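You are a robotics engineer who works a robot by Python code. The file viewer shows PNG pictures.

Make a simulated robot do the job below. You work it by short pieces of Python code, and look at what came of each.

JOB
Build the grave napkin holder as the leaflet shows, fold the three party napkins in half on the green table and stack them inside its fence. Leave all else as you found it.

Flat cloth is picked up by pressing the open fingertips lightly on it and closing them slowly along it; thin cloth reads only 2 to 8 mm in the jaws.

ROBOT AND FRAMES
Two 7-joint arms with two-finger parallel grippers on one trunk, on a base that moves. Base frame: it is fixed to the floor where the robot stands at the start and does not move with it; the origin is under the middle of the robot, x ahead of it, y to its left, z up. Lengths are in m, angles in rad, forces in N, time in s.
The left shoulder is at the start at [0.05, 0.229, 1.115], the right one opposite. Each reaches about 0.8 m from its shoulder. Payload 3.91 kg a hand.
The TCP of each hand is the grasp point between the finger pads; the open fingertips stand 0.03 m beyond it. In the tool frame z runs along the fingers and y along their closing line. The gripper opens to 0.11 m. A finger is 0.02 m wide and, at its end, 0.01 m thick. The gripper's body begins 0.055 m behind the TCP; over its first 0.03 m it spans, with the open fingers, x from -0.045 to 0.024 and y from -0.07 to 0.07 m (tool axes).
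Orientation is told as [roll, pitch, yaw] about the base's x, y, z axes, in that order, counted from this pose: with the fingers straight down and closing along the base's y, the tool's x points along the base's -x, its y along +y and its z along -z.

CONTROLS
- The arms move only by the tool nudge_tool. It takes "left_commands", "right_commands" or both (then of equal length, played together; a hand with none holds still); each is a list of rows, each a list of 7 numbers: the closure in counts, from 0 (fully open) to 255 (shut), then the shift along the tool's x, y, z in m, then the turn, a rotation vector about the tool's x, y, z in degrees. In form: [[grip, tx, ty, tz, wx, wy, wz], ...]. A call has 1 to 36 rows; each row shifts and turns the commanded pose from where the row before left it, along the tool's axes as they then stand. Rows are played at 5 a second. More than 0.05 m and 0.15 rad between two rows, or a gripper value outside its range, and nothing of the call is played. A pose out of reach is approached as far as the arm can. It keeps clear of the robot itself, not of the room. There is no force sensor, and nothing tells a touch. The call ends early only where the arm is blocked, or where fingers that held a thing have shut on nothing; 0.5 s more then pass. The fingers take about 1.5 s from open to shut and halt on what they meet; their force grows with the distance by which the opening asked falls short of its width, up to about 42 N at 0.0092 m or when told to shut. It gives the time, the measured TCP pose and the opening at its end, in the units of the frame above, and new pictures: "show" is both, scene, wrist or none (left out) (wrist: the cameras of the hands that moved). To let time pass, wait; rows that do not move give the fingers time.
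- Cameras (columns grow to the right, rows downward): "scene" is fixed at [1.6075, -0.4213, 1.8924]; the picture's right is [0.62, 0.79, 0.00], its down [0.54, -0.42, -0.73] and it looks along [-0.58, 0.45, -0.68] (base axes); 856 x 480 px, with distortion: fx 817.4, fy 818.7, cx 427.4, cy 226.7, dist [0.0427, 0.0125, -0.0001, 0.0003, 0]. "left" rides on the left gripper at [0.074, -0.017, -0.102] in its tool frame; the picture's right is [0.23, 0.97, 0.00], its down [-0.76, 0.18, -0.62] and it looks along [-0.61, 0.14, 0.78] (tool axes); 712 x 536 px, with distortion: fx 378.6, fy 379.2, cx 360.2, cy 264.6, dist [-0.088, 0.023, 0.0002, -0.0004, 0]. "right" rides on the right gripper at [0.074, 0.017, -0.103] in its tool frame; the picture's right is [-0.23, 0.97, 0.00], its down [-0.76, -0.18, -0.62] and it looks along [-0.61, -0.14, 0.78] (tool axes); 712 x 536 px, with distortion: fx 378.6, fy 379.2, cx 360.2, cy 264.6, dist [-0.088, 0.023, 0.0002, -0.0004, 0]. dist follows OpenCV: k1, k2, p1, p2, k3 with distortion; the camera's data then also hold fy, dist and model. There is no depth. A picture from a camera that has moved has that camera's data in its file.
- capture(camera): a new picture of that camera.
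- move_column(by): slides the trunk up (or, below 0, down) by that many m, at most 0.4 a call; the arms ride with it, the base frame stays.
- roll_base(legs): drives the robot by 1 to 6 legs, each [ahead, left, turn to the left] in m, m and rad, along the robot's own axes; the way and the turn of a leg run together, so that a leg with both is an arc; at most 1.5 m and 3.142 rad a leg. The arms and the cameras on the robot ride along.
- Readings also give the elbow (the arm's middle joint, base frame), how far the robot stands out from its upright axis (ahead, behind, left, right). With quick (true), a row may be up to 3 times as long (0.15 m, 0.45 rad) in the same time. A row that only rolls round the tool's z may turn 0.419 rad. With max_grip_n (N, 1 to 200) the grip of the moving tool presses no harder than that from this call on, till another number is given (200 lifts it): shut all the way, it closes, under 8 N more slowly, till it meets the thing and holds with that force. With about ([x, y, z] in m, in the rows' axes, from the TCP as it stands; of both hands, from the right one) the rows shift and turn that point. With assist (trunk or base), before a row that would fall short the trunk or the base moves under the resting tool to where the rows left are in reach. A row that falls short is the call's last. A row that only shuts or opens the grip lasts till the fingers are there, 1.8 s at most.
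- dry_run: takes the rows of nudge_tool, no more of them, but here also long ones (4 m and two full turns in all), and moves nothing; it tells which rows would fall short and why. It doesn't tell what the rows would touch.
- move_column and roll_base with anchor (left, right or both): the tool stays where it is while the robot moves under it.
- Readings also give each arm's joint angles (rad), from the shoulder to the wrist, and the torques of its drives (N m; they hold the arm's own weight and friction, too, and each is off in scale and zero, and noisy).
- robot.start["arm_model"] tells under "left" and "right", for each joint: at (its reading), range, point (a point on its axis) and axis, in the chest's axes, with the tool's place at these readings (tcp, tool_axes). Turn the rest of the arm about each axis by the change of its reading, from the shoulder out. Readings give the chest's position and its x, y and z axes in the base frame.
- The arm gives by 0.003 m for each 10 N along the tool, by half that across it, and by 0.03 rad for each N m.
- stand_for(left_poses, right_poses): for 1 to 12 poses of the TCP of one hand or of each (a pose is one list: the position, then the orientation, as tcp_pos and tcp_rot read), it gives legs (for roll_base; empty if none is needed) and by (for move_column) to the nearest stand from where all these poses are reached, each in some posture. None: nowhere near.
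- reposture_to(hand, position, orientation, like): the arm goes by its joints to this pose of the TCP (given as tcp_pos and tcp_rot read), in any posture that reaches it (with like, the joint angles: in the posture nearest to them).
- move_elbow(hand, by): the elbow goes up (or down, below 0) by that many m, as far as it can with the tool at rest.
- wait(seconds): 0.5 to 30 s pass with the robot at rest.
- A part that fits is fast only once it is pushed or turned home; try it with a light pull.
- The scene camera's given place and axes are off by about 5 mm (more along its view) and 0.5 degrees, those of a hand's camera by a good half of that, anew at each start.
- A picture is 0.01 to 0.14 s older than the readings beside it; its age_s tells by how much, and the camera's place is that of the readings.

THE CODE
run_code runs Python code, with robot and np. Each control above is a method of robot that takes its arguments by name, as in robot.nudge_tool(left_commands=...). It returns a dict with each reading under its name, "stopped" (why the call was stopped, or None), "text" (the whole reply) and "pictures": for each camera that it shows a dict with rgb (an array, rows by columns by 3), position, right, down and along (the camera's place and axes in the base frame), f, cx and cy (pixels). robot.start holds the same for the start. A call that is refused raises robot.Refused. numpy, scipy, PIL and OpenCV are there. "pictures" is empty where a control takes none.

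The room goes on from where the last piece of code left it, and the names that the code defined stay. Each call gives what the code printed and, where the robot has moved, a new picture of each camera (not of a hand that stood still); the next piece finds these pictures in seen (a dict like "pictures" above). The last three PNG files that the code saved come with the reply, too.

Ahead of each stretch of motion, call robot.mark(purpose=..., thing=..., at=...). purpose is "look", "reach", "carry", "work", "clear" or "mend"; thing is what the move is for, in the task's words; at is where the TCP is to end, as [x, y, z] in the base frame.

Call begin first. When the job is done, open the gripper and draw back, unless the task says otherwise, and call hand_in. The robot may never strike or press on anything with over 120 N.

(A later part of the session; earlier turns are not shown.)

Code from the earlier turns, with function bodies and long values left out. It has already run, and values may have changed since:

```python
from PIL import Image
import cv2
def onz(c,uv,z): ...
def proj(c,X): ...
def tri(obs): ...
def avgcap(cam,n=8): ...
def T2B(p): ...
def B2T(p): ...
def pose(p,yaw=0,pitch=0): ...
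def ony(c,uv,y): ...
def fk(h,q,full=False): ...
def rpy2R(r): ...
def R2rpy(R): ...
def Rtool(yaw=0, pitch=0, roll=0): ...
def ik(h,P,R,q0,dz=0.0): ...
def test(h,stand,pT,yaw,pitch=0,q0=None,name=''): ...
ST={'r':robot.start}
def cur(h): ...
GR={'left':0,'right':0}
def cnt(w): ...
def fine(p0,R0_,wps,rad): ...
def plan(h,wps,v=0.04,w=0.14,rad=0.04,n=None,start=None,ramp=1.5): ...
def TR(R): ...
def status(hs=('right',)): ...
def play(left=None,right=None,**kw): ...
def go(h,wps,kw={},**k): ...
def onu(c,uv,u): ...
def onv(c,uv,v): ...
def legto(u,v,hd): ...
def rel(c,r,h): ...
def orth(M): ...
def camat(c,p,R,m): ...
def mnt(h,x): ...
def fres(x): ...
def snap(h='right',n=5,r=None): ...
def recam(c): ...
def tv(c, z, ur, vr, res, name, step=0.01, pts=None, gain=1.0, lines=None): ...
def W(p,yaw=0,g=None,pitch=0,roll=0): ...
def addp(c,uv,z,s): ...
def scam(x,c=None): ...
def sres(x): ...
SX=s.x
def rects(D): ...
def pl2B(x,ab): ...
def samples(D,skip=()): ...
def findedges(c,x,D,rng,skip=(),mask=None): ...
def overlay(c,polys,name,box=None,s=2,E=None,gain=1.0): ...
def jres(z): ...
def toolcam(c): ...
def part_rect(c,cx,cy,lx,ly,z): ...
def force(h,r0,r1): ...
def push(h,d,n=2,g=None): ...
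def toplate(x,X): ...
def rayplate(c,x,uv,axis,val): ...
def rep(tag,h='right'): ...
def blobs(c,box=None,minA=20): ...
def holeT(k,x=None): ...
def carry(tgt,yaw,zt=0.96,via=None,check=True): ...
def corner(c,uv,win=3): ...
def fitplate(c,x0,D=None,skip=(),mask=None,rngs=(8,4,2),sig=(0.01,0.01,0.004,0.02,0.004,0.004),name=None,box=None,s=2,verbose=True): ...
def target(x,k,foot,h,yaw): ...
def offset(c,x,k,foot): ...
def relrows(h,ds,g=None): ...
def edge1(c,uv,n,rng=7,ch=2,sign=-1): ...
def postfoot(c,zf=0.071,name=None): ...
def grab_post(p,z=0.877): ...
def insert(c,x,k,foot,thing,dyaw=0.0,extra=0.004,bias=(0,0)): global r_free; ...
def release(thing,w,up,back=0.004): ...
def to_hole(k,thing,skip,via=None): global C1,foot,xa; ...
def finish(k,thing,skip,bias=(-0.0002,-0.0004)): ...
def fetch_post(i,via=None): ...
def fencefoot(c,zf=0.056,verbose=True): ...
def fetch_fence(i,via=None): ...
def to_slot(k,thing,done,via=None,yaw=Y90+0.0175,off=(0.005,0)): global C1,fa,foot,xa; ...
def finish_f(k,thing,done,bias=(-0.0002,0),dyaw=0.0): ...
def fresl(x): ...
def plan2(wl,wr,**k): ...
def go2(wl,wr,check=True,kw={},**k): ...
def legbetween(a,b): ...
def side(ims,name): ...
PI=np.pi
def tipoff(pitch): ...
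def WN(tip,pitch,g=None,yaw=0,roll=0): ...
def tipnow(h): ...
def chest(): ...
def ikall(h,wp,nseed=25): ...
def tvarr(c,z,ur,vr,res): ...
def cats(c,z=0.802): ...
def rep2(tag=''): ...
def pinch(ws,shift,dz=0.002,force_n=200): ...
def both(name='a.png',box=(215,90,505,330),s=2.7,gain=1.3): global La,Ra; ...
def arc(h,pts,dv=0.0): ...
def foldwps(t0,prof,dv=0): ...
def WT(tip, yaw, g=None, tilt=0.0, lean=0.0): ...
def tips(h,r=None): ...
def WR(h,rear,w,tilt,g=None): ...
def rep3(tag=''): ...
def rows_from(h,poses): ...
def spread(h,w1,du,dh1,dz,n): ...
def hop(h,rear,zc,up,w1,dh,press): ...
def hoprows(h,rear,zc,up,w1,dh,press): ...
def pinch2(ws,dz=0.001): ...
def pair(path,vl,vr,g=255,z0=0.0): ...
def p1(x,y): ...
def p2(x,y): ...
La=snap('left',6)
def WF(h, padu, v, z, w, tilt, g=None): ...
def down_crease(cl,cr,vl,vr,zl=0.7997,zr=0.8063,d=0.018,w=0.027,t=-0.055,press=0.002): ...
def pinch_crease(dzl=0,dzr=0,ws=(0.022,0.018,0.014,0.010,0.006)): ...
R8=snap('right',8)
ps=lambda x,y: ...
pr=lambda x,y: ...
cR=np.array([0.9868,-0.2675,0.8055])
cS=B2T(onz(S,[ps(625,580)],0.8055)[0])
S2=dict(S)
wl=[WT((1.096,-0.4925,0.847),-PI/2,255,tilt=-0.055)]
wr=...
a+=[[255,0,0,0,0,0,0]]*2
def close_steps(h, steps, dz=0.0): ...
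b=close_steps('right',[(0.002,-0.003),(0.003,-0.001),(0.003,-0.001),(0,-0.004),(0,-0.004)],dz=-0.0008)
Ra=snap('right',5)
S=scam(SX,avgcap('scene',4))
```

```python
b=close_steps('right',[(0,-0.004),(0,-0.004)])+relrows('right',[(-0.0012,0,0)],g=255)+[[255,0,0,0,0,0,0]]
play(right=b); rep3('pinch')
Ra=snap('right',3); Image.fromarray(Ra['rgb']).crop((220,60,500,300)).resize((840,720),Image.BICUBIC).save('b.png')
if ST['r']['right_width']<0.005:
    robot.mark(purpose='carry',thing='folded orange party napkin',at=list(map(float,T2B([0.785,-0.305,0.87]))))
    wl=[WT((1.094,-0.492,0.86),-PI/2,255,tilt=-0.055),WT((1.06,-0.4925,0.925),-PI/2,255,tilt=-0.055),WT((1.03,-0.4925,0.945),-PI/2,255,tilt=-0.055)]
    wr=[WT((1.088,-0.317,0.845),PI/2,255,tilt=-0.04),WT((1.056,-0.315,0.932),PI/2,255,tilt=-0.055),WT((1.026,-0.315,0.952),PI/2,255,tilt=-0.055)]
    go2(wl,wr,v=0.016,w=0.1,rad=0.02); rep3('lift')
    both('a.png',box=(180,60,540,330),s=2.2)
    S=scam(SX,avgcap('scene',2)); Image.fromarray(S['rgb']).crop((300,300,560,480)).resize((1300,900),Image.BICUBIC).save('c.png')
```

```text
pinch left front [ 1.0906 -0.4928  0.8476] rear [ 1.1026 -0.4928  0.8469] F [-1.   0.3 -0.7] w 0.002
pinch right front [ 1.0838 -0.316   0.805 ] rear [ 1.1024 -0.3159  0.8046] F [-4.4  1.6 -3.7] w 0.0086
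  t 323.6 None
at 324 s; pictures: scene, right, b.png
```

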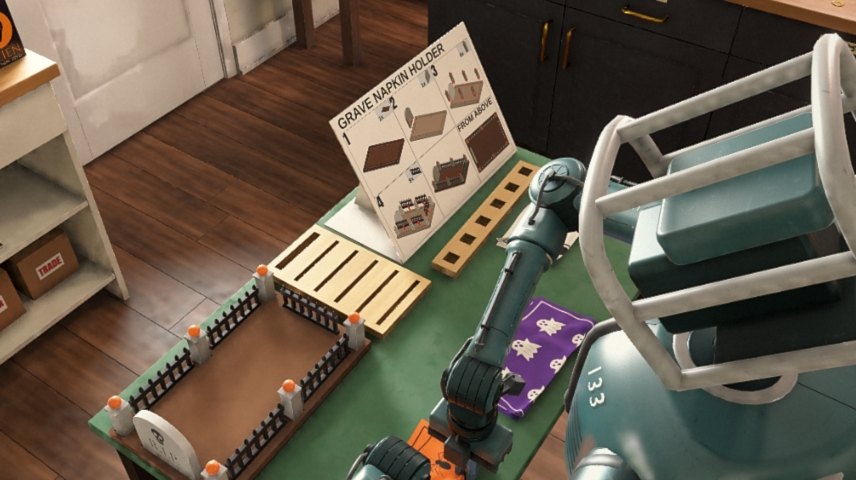

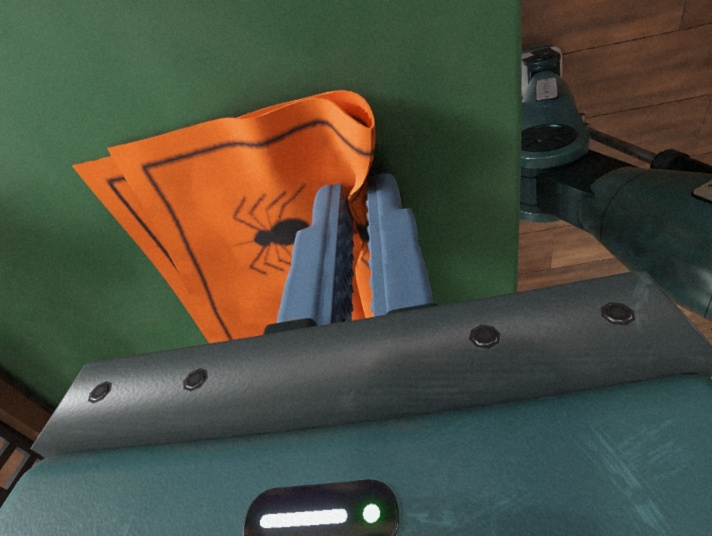

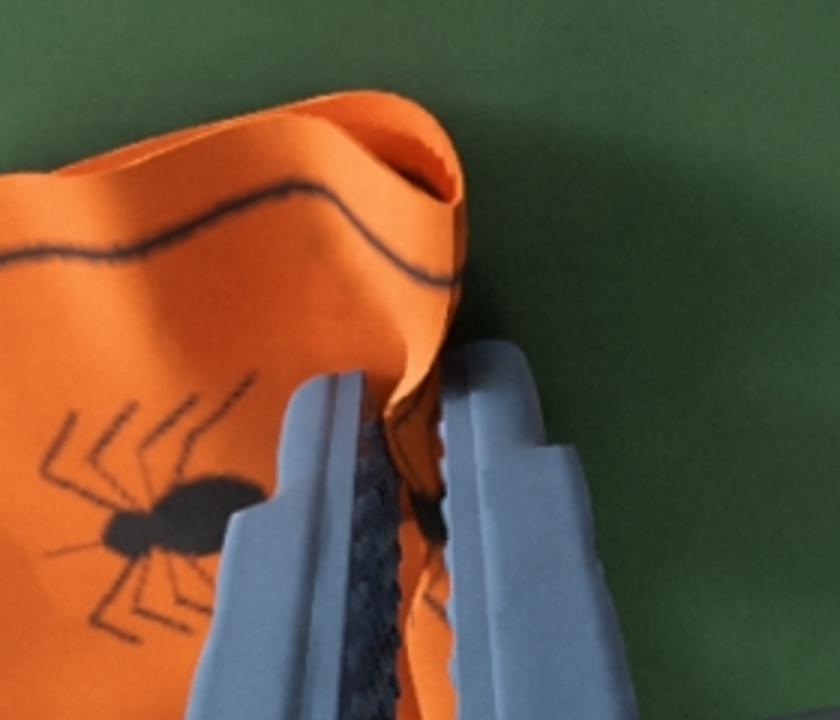

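```python
robot.mark(purpose='carry',thing='folded orange party napkin',at=list(map(float,T2B([0.785,-0.305,0.87]))))
b=relrows('right',[(0,0,0.002),(0,0,0.002),(0,0,0.003),(0,0,0.005),(0,0,0.008),(0,0,0.008)],g=255)
play(right=b); rep3('lift')
Ra=snap('right',3); Image.fromarray(Ra['rgb']).crop((220,60,500,300)).resize((1120,960),Image.BICUBIC).save('b.png')
```

```text
lift left front [ 1.0901 -0.4929  0.8474] rear [ 1.1021 -0.4929  0.8467] F [-1.3  0.8 -0.1] w 0.002
lift right front [ 1.0812 -0.3149  0.8307] rear [ 1.0985 -0.3149  0.8301] F [-0.4  0.   2.5] w 0.0073
  t 325.4 None
at 325 s; pictures: scene, right, b.png
```

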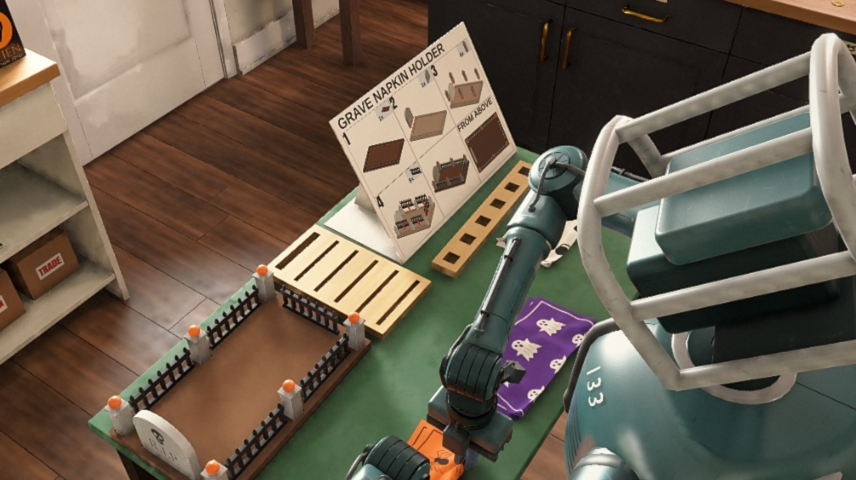

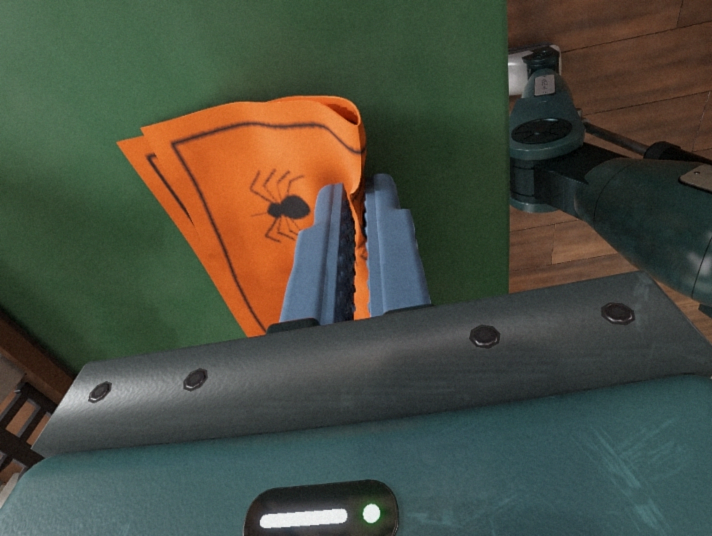

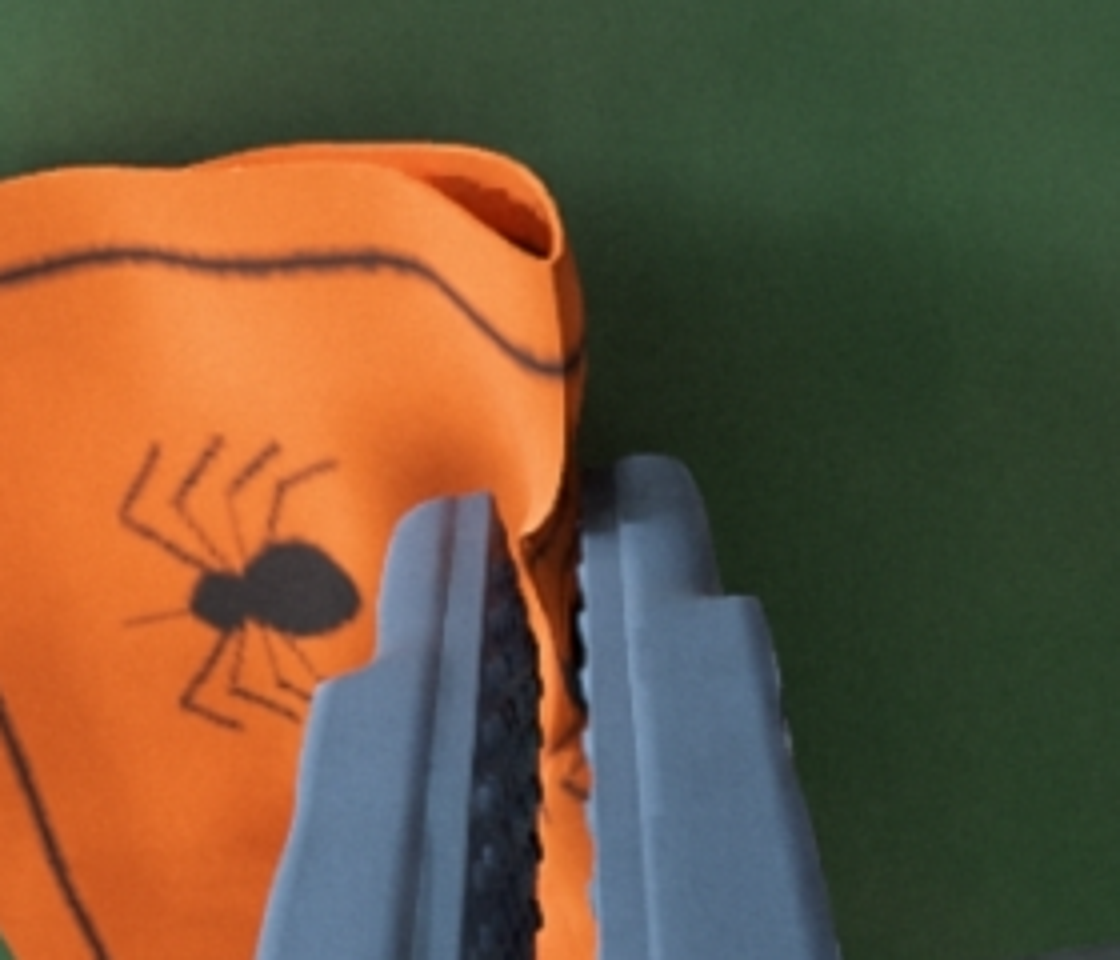

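```python
wl=[WT((1.085,-0.4928,0.885),-PI/2,255,tilt=-0.055),WT((1.04,-0.4925,0.95),-PI/2,255,tilt=-0.055),WT((0.99,-0.4925,0.99),-PI/2,255,tilt=-0.06)]
wr=[WT((1.080,-0.315,0.885),PI/2,255,tilt=-0.04),WT((1.036,-0.315,0.955),PI/2,255,tilt=-0.055),WT((0.986,-0.315,0.995),PI/2,255,tilt=-0.06)]
go2(wl,wr,v=0.018,w=0.1,rad=0.03); rep3('lift')
both('a.png',box=(180,60,540,330),s=2.2)
S=scam(SX,avgcap('scene',2)); Image.fromarray(S['rgb']).crop((300,260,580,480)).resize((1260,990),Image.BICUBIC).save('c.png')
```

```text
13 every row is in reach
lift left front [ 0.9847 -0.4923  0.9904] rear [ 0.9967 -0.4923  0.9897] F [-6.3  2.6  3.7] w 0.002
lift right front [ 0.9769 -0.3151  0.995 ] rear [ 0.9942 -0.315   0.9941] F [-4.1 -0.4  6.6] w 0.0073
  t 328.5 None
at 329 s; pictures: scene, right, left, a.png, c.png
```

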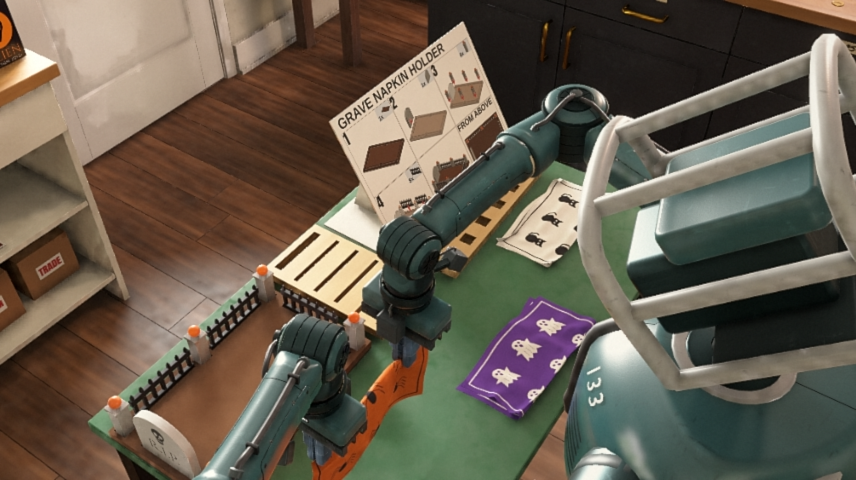

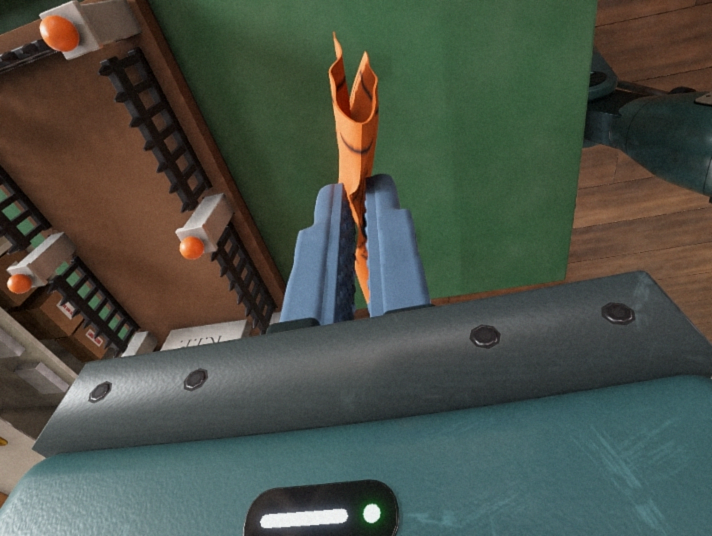

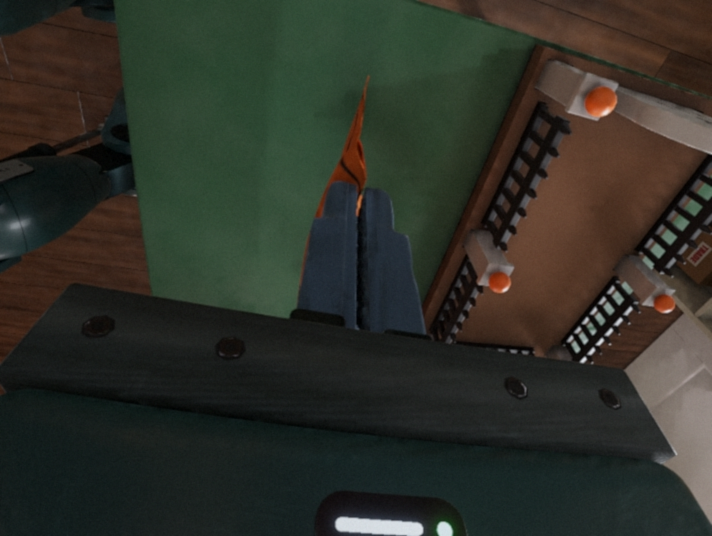

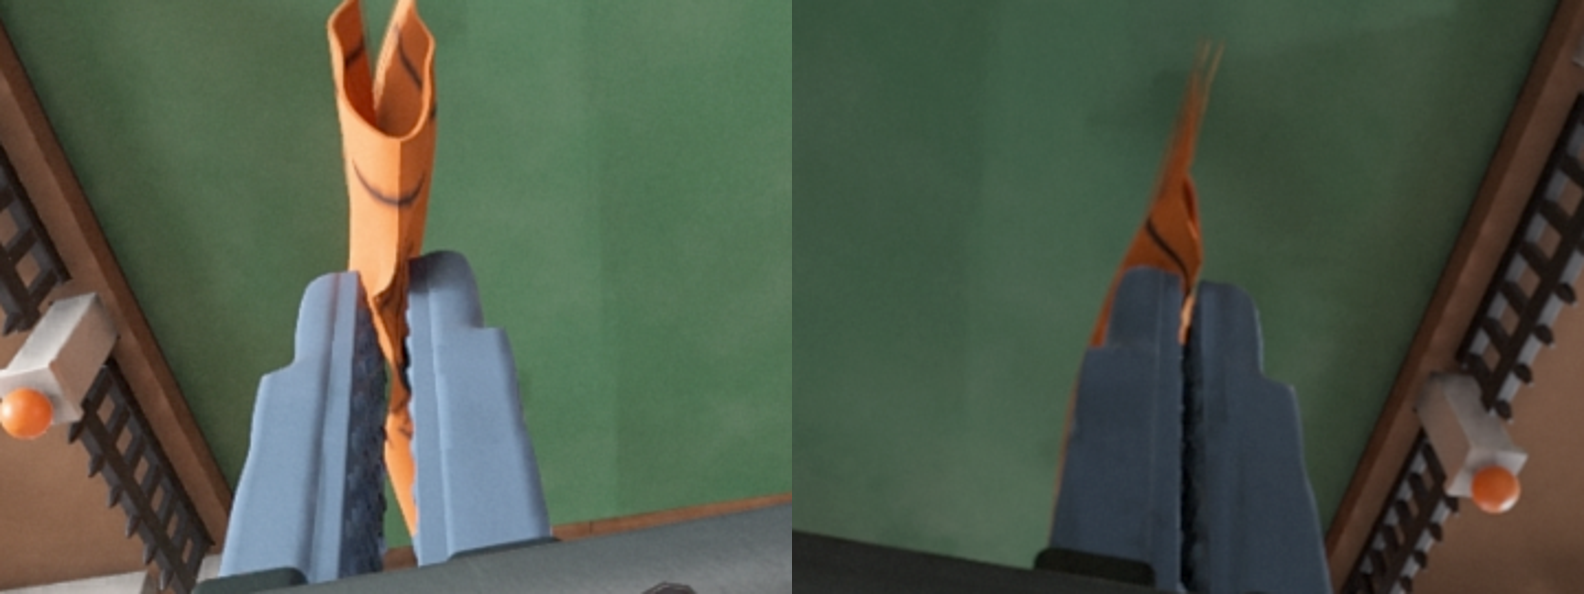

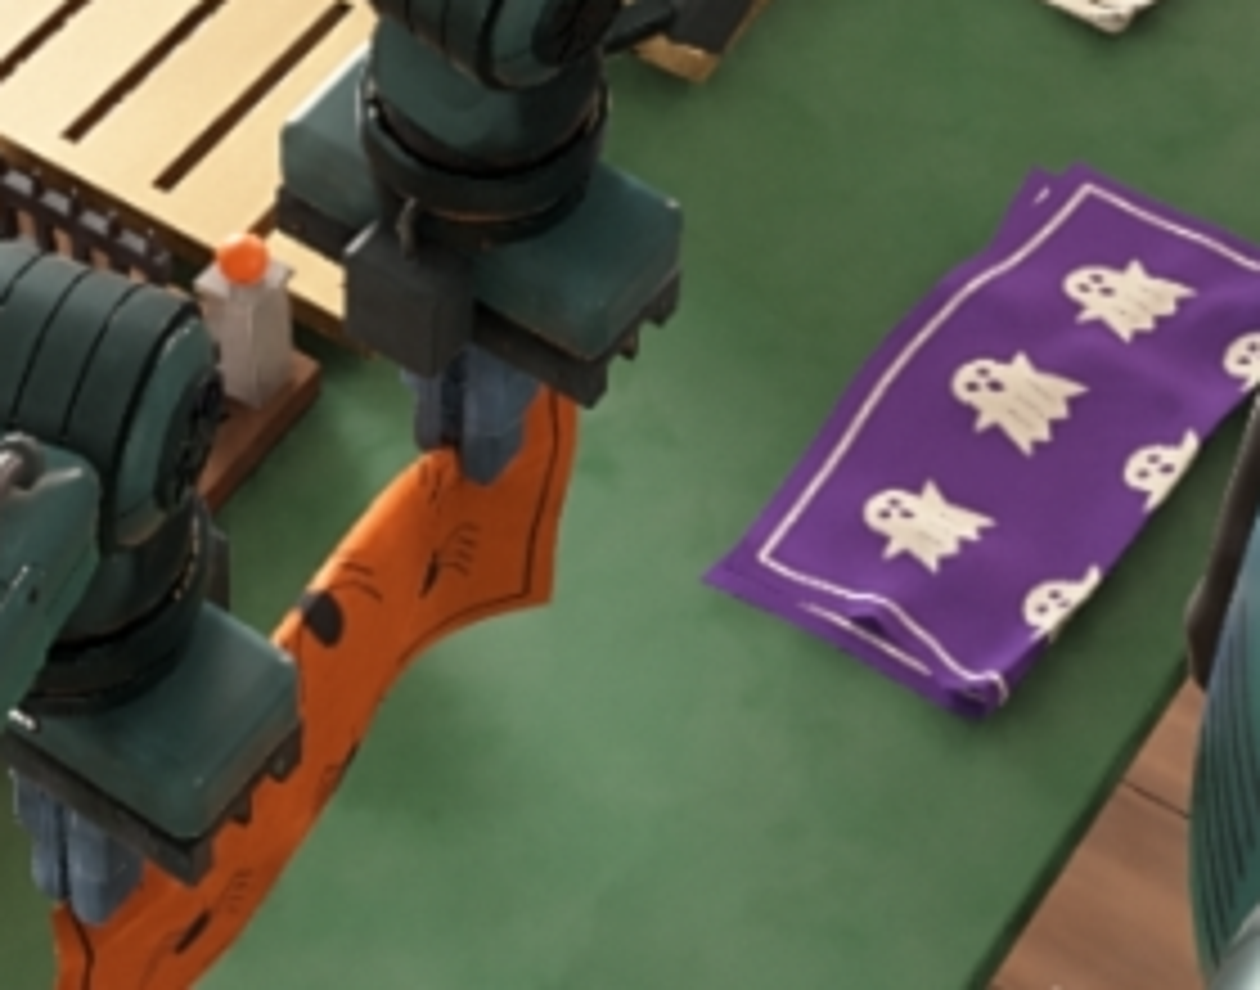

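```python
a_=tv(Ra,0.8245,(0.58,0.90),(-0.58,-0.18),0.0005,None,step=0.02,gain=1.3); b_=tv(La,0.8178,(0.58,0.90),(-0.58,-0.18),0.0005,None,step=0.02,gain=1.8)
side([a_,b_],'b.png')
def balls(c,seeds,z):
    im=c['rgb'].astype(float); out=[]
    m=(im[...,0]>1.9*im[...,1])&(im[...,0]>90)
    n,lab,st,ce=cv2.connectedComponentsWithStats(m.astype(np.uint8))
    for s in seeds:
        k=np.argmin(np.linalg.norm(ce[1:]-s,axis=1))+1; x,y,w,h,A=st[k]
        out.append(B2T(onz(c,[(x+w/2-.5,y+h/2-.5)],z)[0])); print(s,st[k],np.round(out[-1],4))
balls(Ra,[(60,33),(192,247),(20,283)],0.8895+0.002); balls(La,[(600,101),(499,281),(663,303)],0.8895-0.004)
```

```text
(60, 33) [ 49  16  30  35 765] [ 0.8233 -0.2269  0.8915]
(192, 247) [186 237  18  22 281] [ 0.8254 -0.387   0.8915]
(20, 283) [ 13 275  18  17 258] [ 0.6287 -0.3918  0.8915]
(600, 101) [585  87  30  27 553] [ 0.8363 -0.5424  0.8855]
(499, 281) [489 272  20  19 283] [ 0.8332 -0.3859  0.8855]
(663, 303) [654 295  19  17 214] [ 0.6457 -0.3893  0.8855]
at 329 s; pictures: b.png
```

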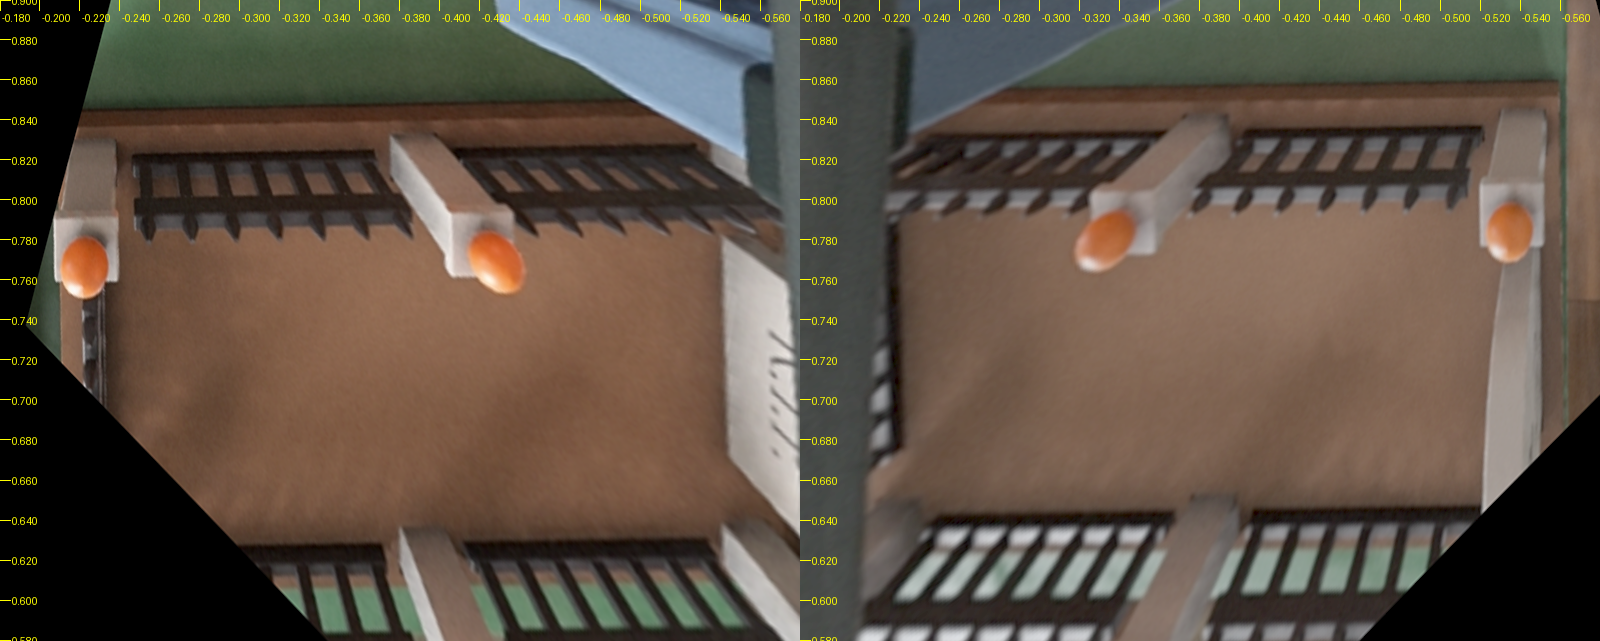

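```python
t=ST['r']['text']; print(t[t.find('trunk travel'):][:900])
ZH=0.0205
pathA=[(0.93,0.222,-0.25),(0.78,0.215,-0.55),(0.675,0.20,-0.75),(0.662,0.135,-0.75)]
pathB=[(0.682,0.108,-0.7),(0.715,0.07,-0.5),(0.75,0.036,-0.3),(0.775,0.014,-0.18)]
wl,wr=pair(pathA+pathB,-0.489,-0.3115,z0=ZH)
a,b=plan2(wl,wr,v=0.03,w=0.14,rad=0.02); print(len(a),robot.dry_run(left_commands=a[:36],right_commands=b[:36])['text'])
```

```text
trunk travel left (down, up): [-0.454, 0.049]
robot x, y, heading: [1.4467, 0.0767, -2.836]
stands out: [0.47, 0.3, 0.47, 0.4]
chest position: [1.4471, 0.0734, 1.234]
chest axes: [[-0.9543, -0.2989, 0.0], [0.2989, -0.9543, 0.0001], [-0.0001, 0.0, 1.0]]
19 every row is in reach
at 329 s; pictures: scene
```

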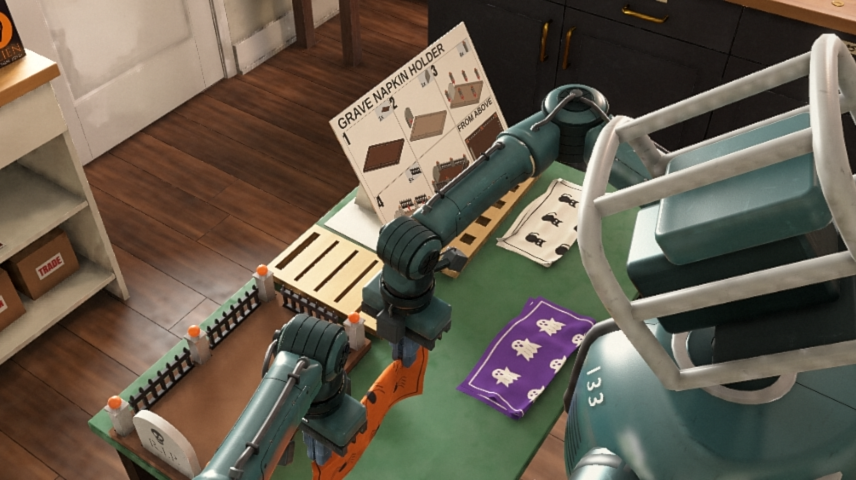

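```python
pathA=[(0.93,0.228,-0.25),(0.78,0.226,-0.55),(0.682,0.205,-0.72),(0.668,0.138,-0.72)]
wl,wr=pair(pathA,-0.489,-0.3115,z0=ZH)
go2(wl,wr,v=0.024,w=0.12,rad=0.035,ramp=3); rep3('over')
both('a.png',box=(130,0,580,330),s=1.8)
S=scam(SX,avgcap('scene',2)); Image.fromarray(S['rgb']).crop((80,220,420,480)).resize((1360,1040),Image.BICUBIC).save('c.png')
```

```text
19 every row is in reach
over left front [ 0.6673 -0.4896  0.9614] rear [ 0.6763 -0.4896  0.9535] F [-9.2  0.2  9.3] w 0.002
over right front [ 0.6616 -0.31    0.9698] rear [ 0.6743 -0.3101  0.9586] F [-11.5  -1.2   6.3] w 0.0069
  t 333.4 None
at 334 s; pictures: scene, right, left, a.png, c.png
```

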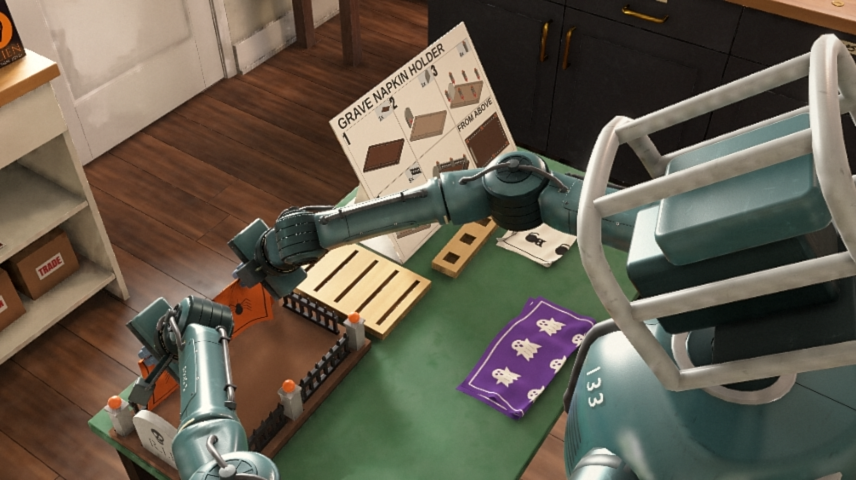

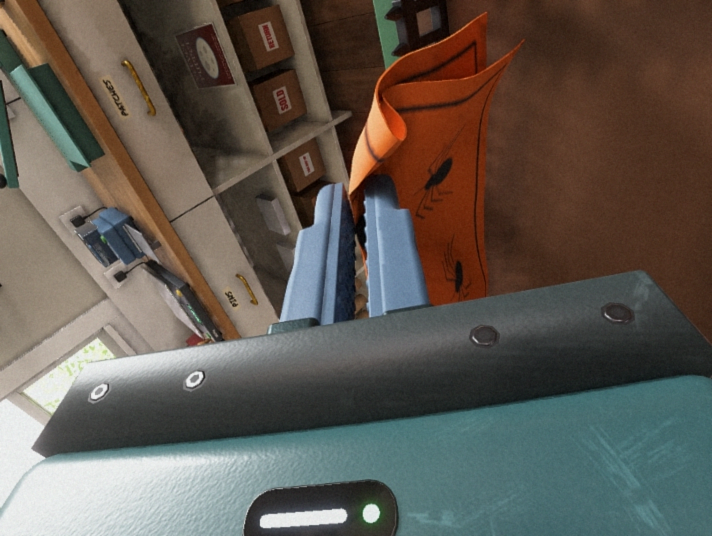

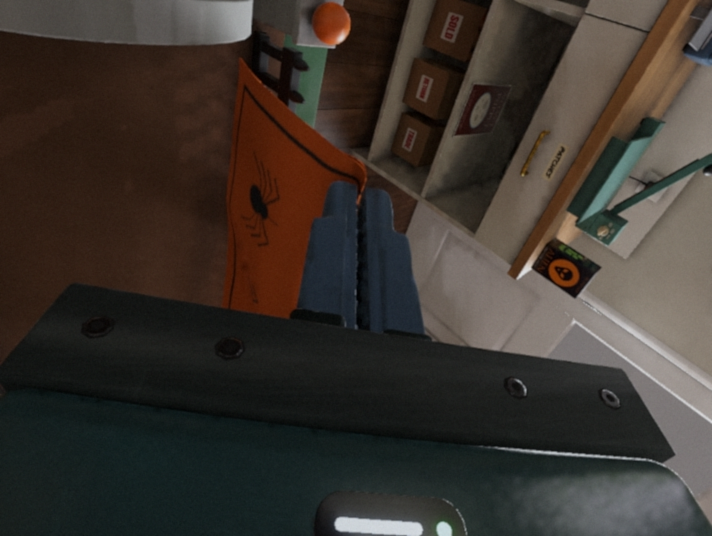

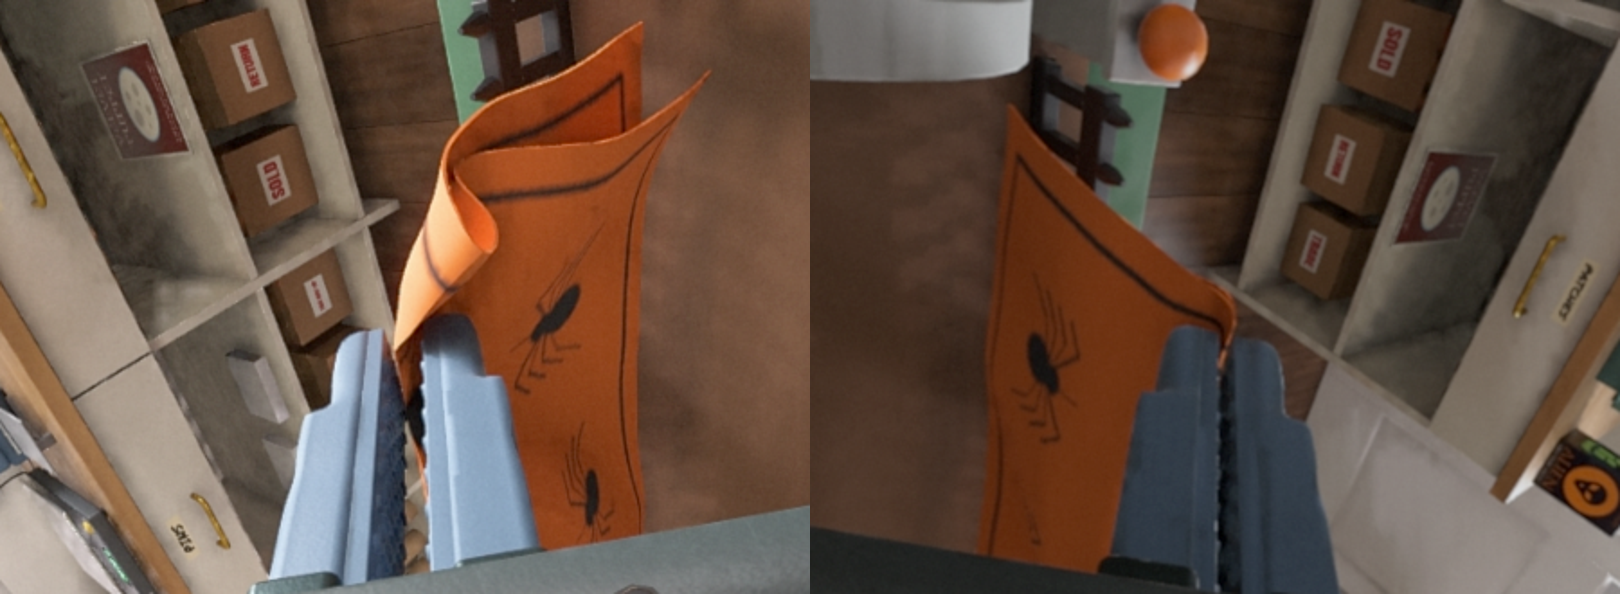

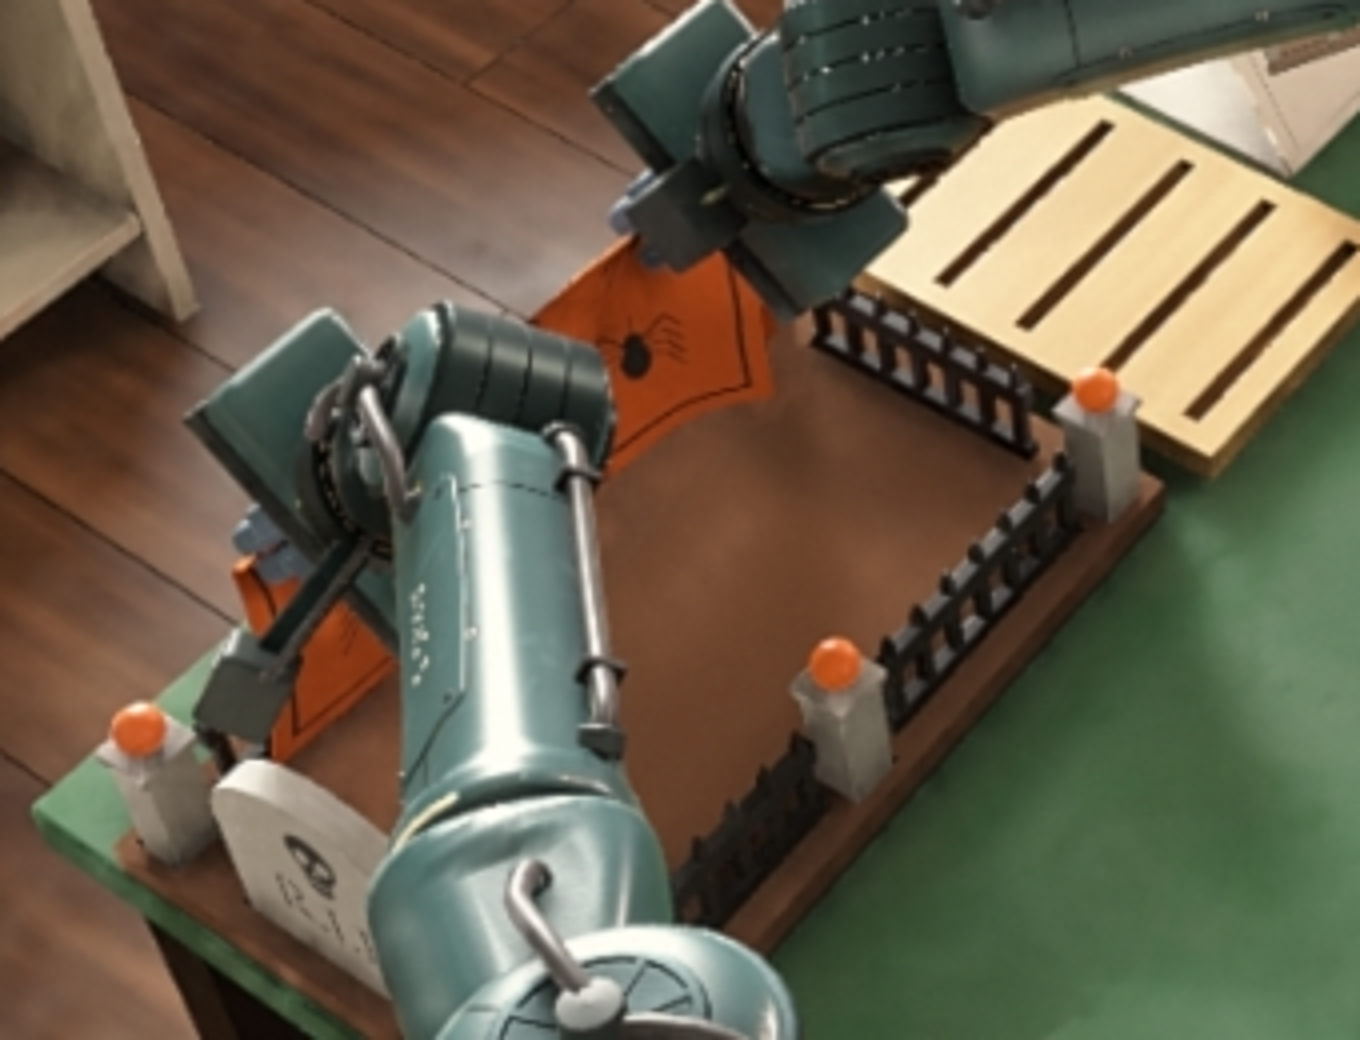

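```python
S2=dict(S); S2['position']=S['position']-T2B([0.011,0.0,0])
for n,a,c,b in [('right corner',(272.9,318.4),Ra,(524.5,40)),('left corner',(149.1,410.9),La,(241,58))]:
    X,e=tri([(S2,a),(c,b)]); print(n,np.round(B2T(X),4),e)
print('top-layer corner, right',[np.round(B2T(onz(Ra,[(487,12)],z)[0]),4) for z in (0.84,0.85,0.86)])
a_=tv(Ra,0.8245,(0.58,0.78),(-0.42,-0.20),0.0003,None,step=0.02,gain=1.3); b_=tv(La,0.8178,(0.58,0.78),(-0.58,-0.36),0.0003,None,step=0.02,gain=1.8)
side([a_,b_],'b.png')
```

```text
right corner [ 0.6879 -0.28    0.8497] [0.0005, 0.0005]
left corner [ 0.6702 -0.5217  0.8594] [0.0043, 0.0043]
top-layer corner, right [array([ 0.6636, -0.2672,  0.84  ]), array([ 0.6686, -0.2659,  0.85  ]), array([ 0.6735, -0.2646,  0.86  ])]
at 334 s; pictures: b.png
```

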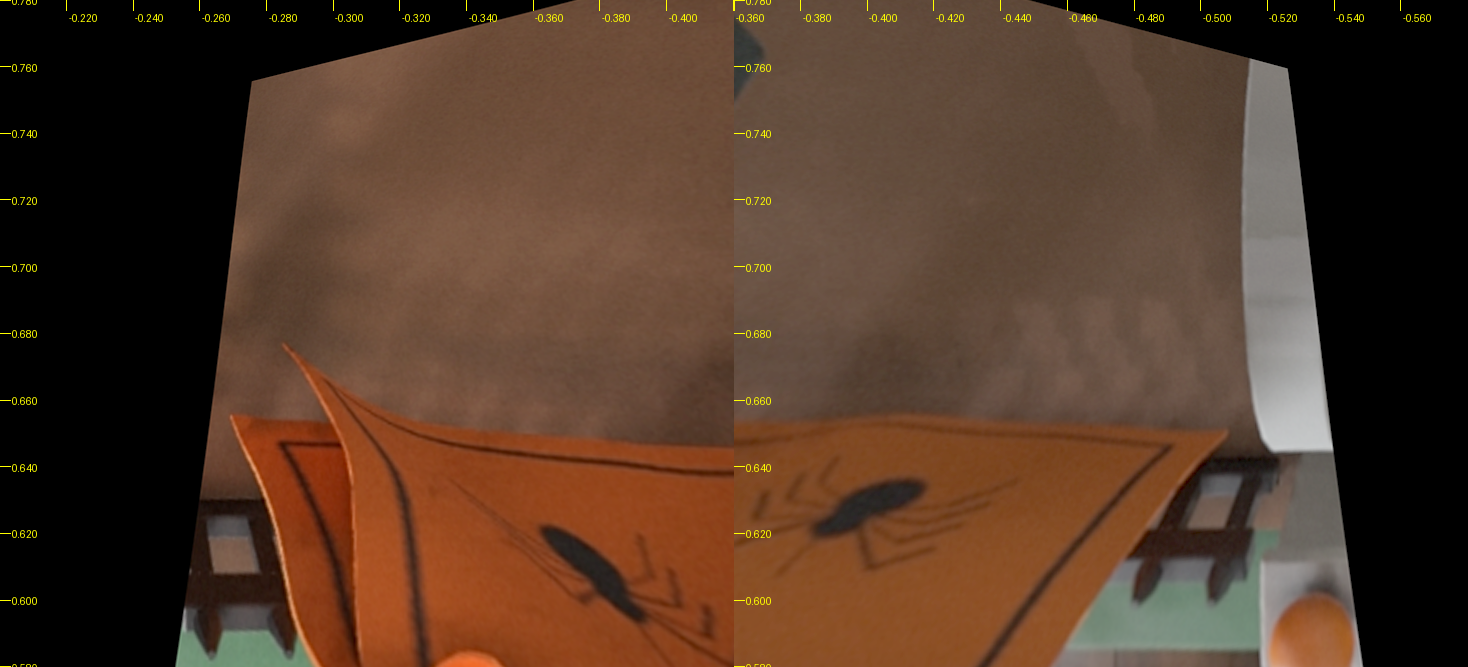

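```python
pathB=[(0.661,0.120,-0.72),(0.688,0.099,-0.65),(0.718,0.069,-0.5),(0.748,0.04,-0.32)]
wl,wr=pair(pathB,-0.489,-0.3115,z0=ZH)
go2(wl,wr,v=0.012,w=0.1,rad=0.012); rep3('lay')
both('a.png',box=(130,0,580,330),s=1.8)
a_=tv(Ra,0.8265,(0.61,0.85),(-0.42,-0.20),0.0003,None,step=0.02,gain=1.3); b_=tv(La,0.8198,(0.61,0.85),(-0.58,-0.36),0.0003,None,step=0.02,gain=1.8)
side([a_,b_],'b.png')
S=scam(SX,avgcap('scene',2)); Image.fromarray(S['rgb']).crop((80,220,420,480)).resize((1360,1040),Image.BICUBIC).save('c.png')
```

```text
12 every row is in reach
lay left front [ 0.7462 -0.4896  0.8603] rear [ 0.7576 -0.4896  0.8565] F [-15.    3.4   2.5] w 0.002
lay right front [ 0.7398 -0.3108  0.8674] rear [ 0.7559 -0.3108  0.8621] F [-5.5  0.4  8. ] w 0.0069
  t 336.5 None
at 337 s; pictures: scene, right, left, a.png, b.png, c.png
```

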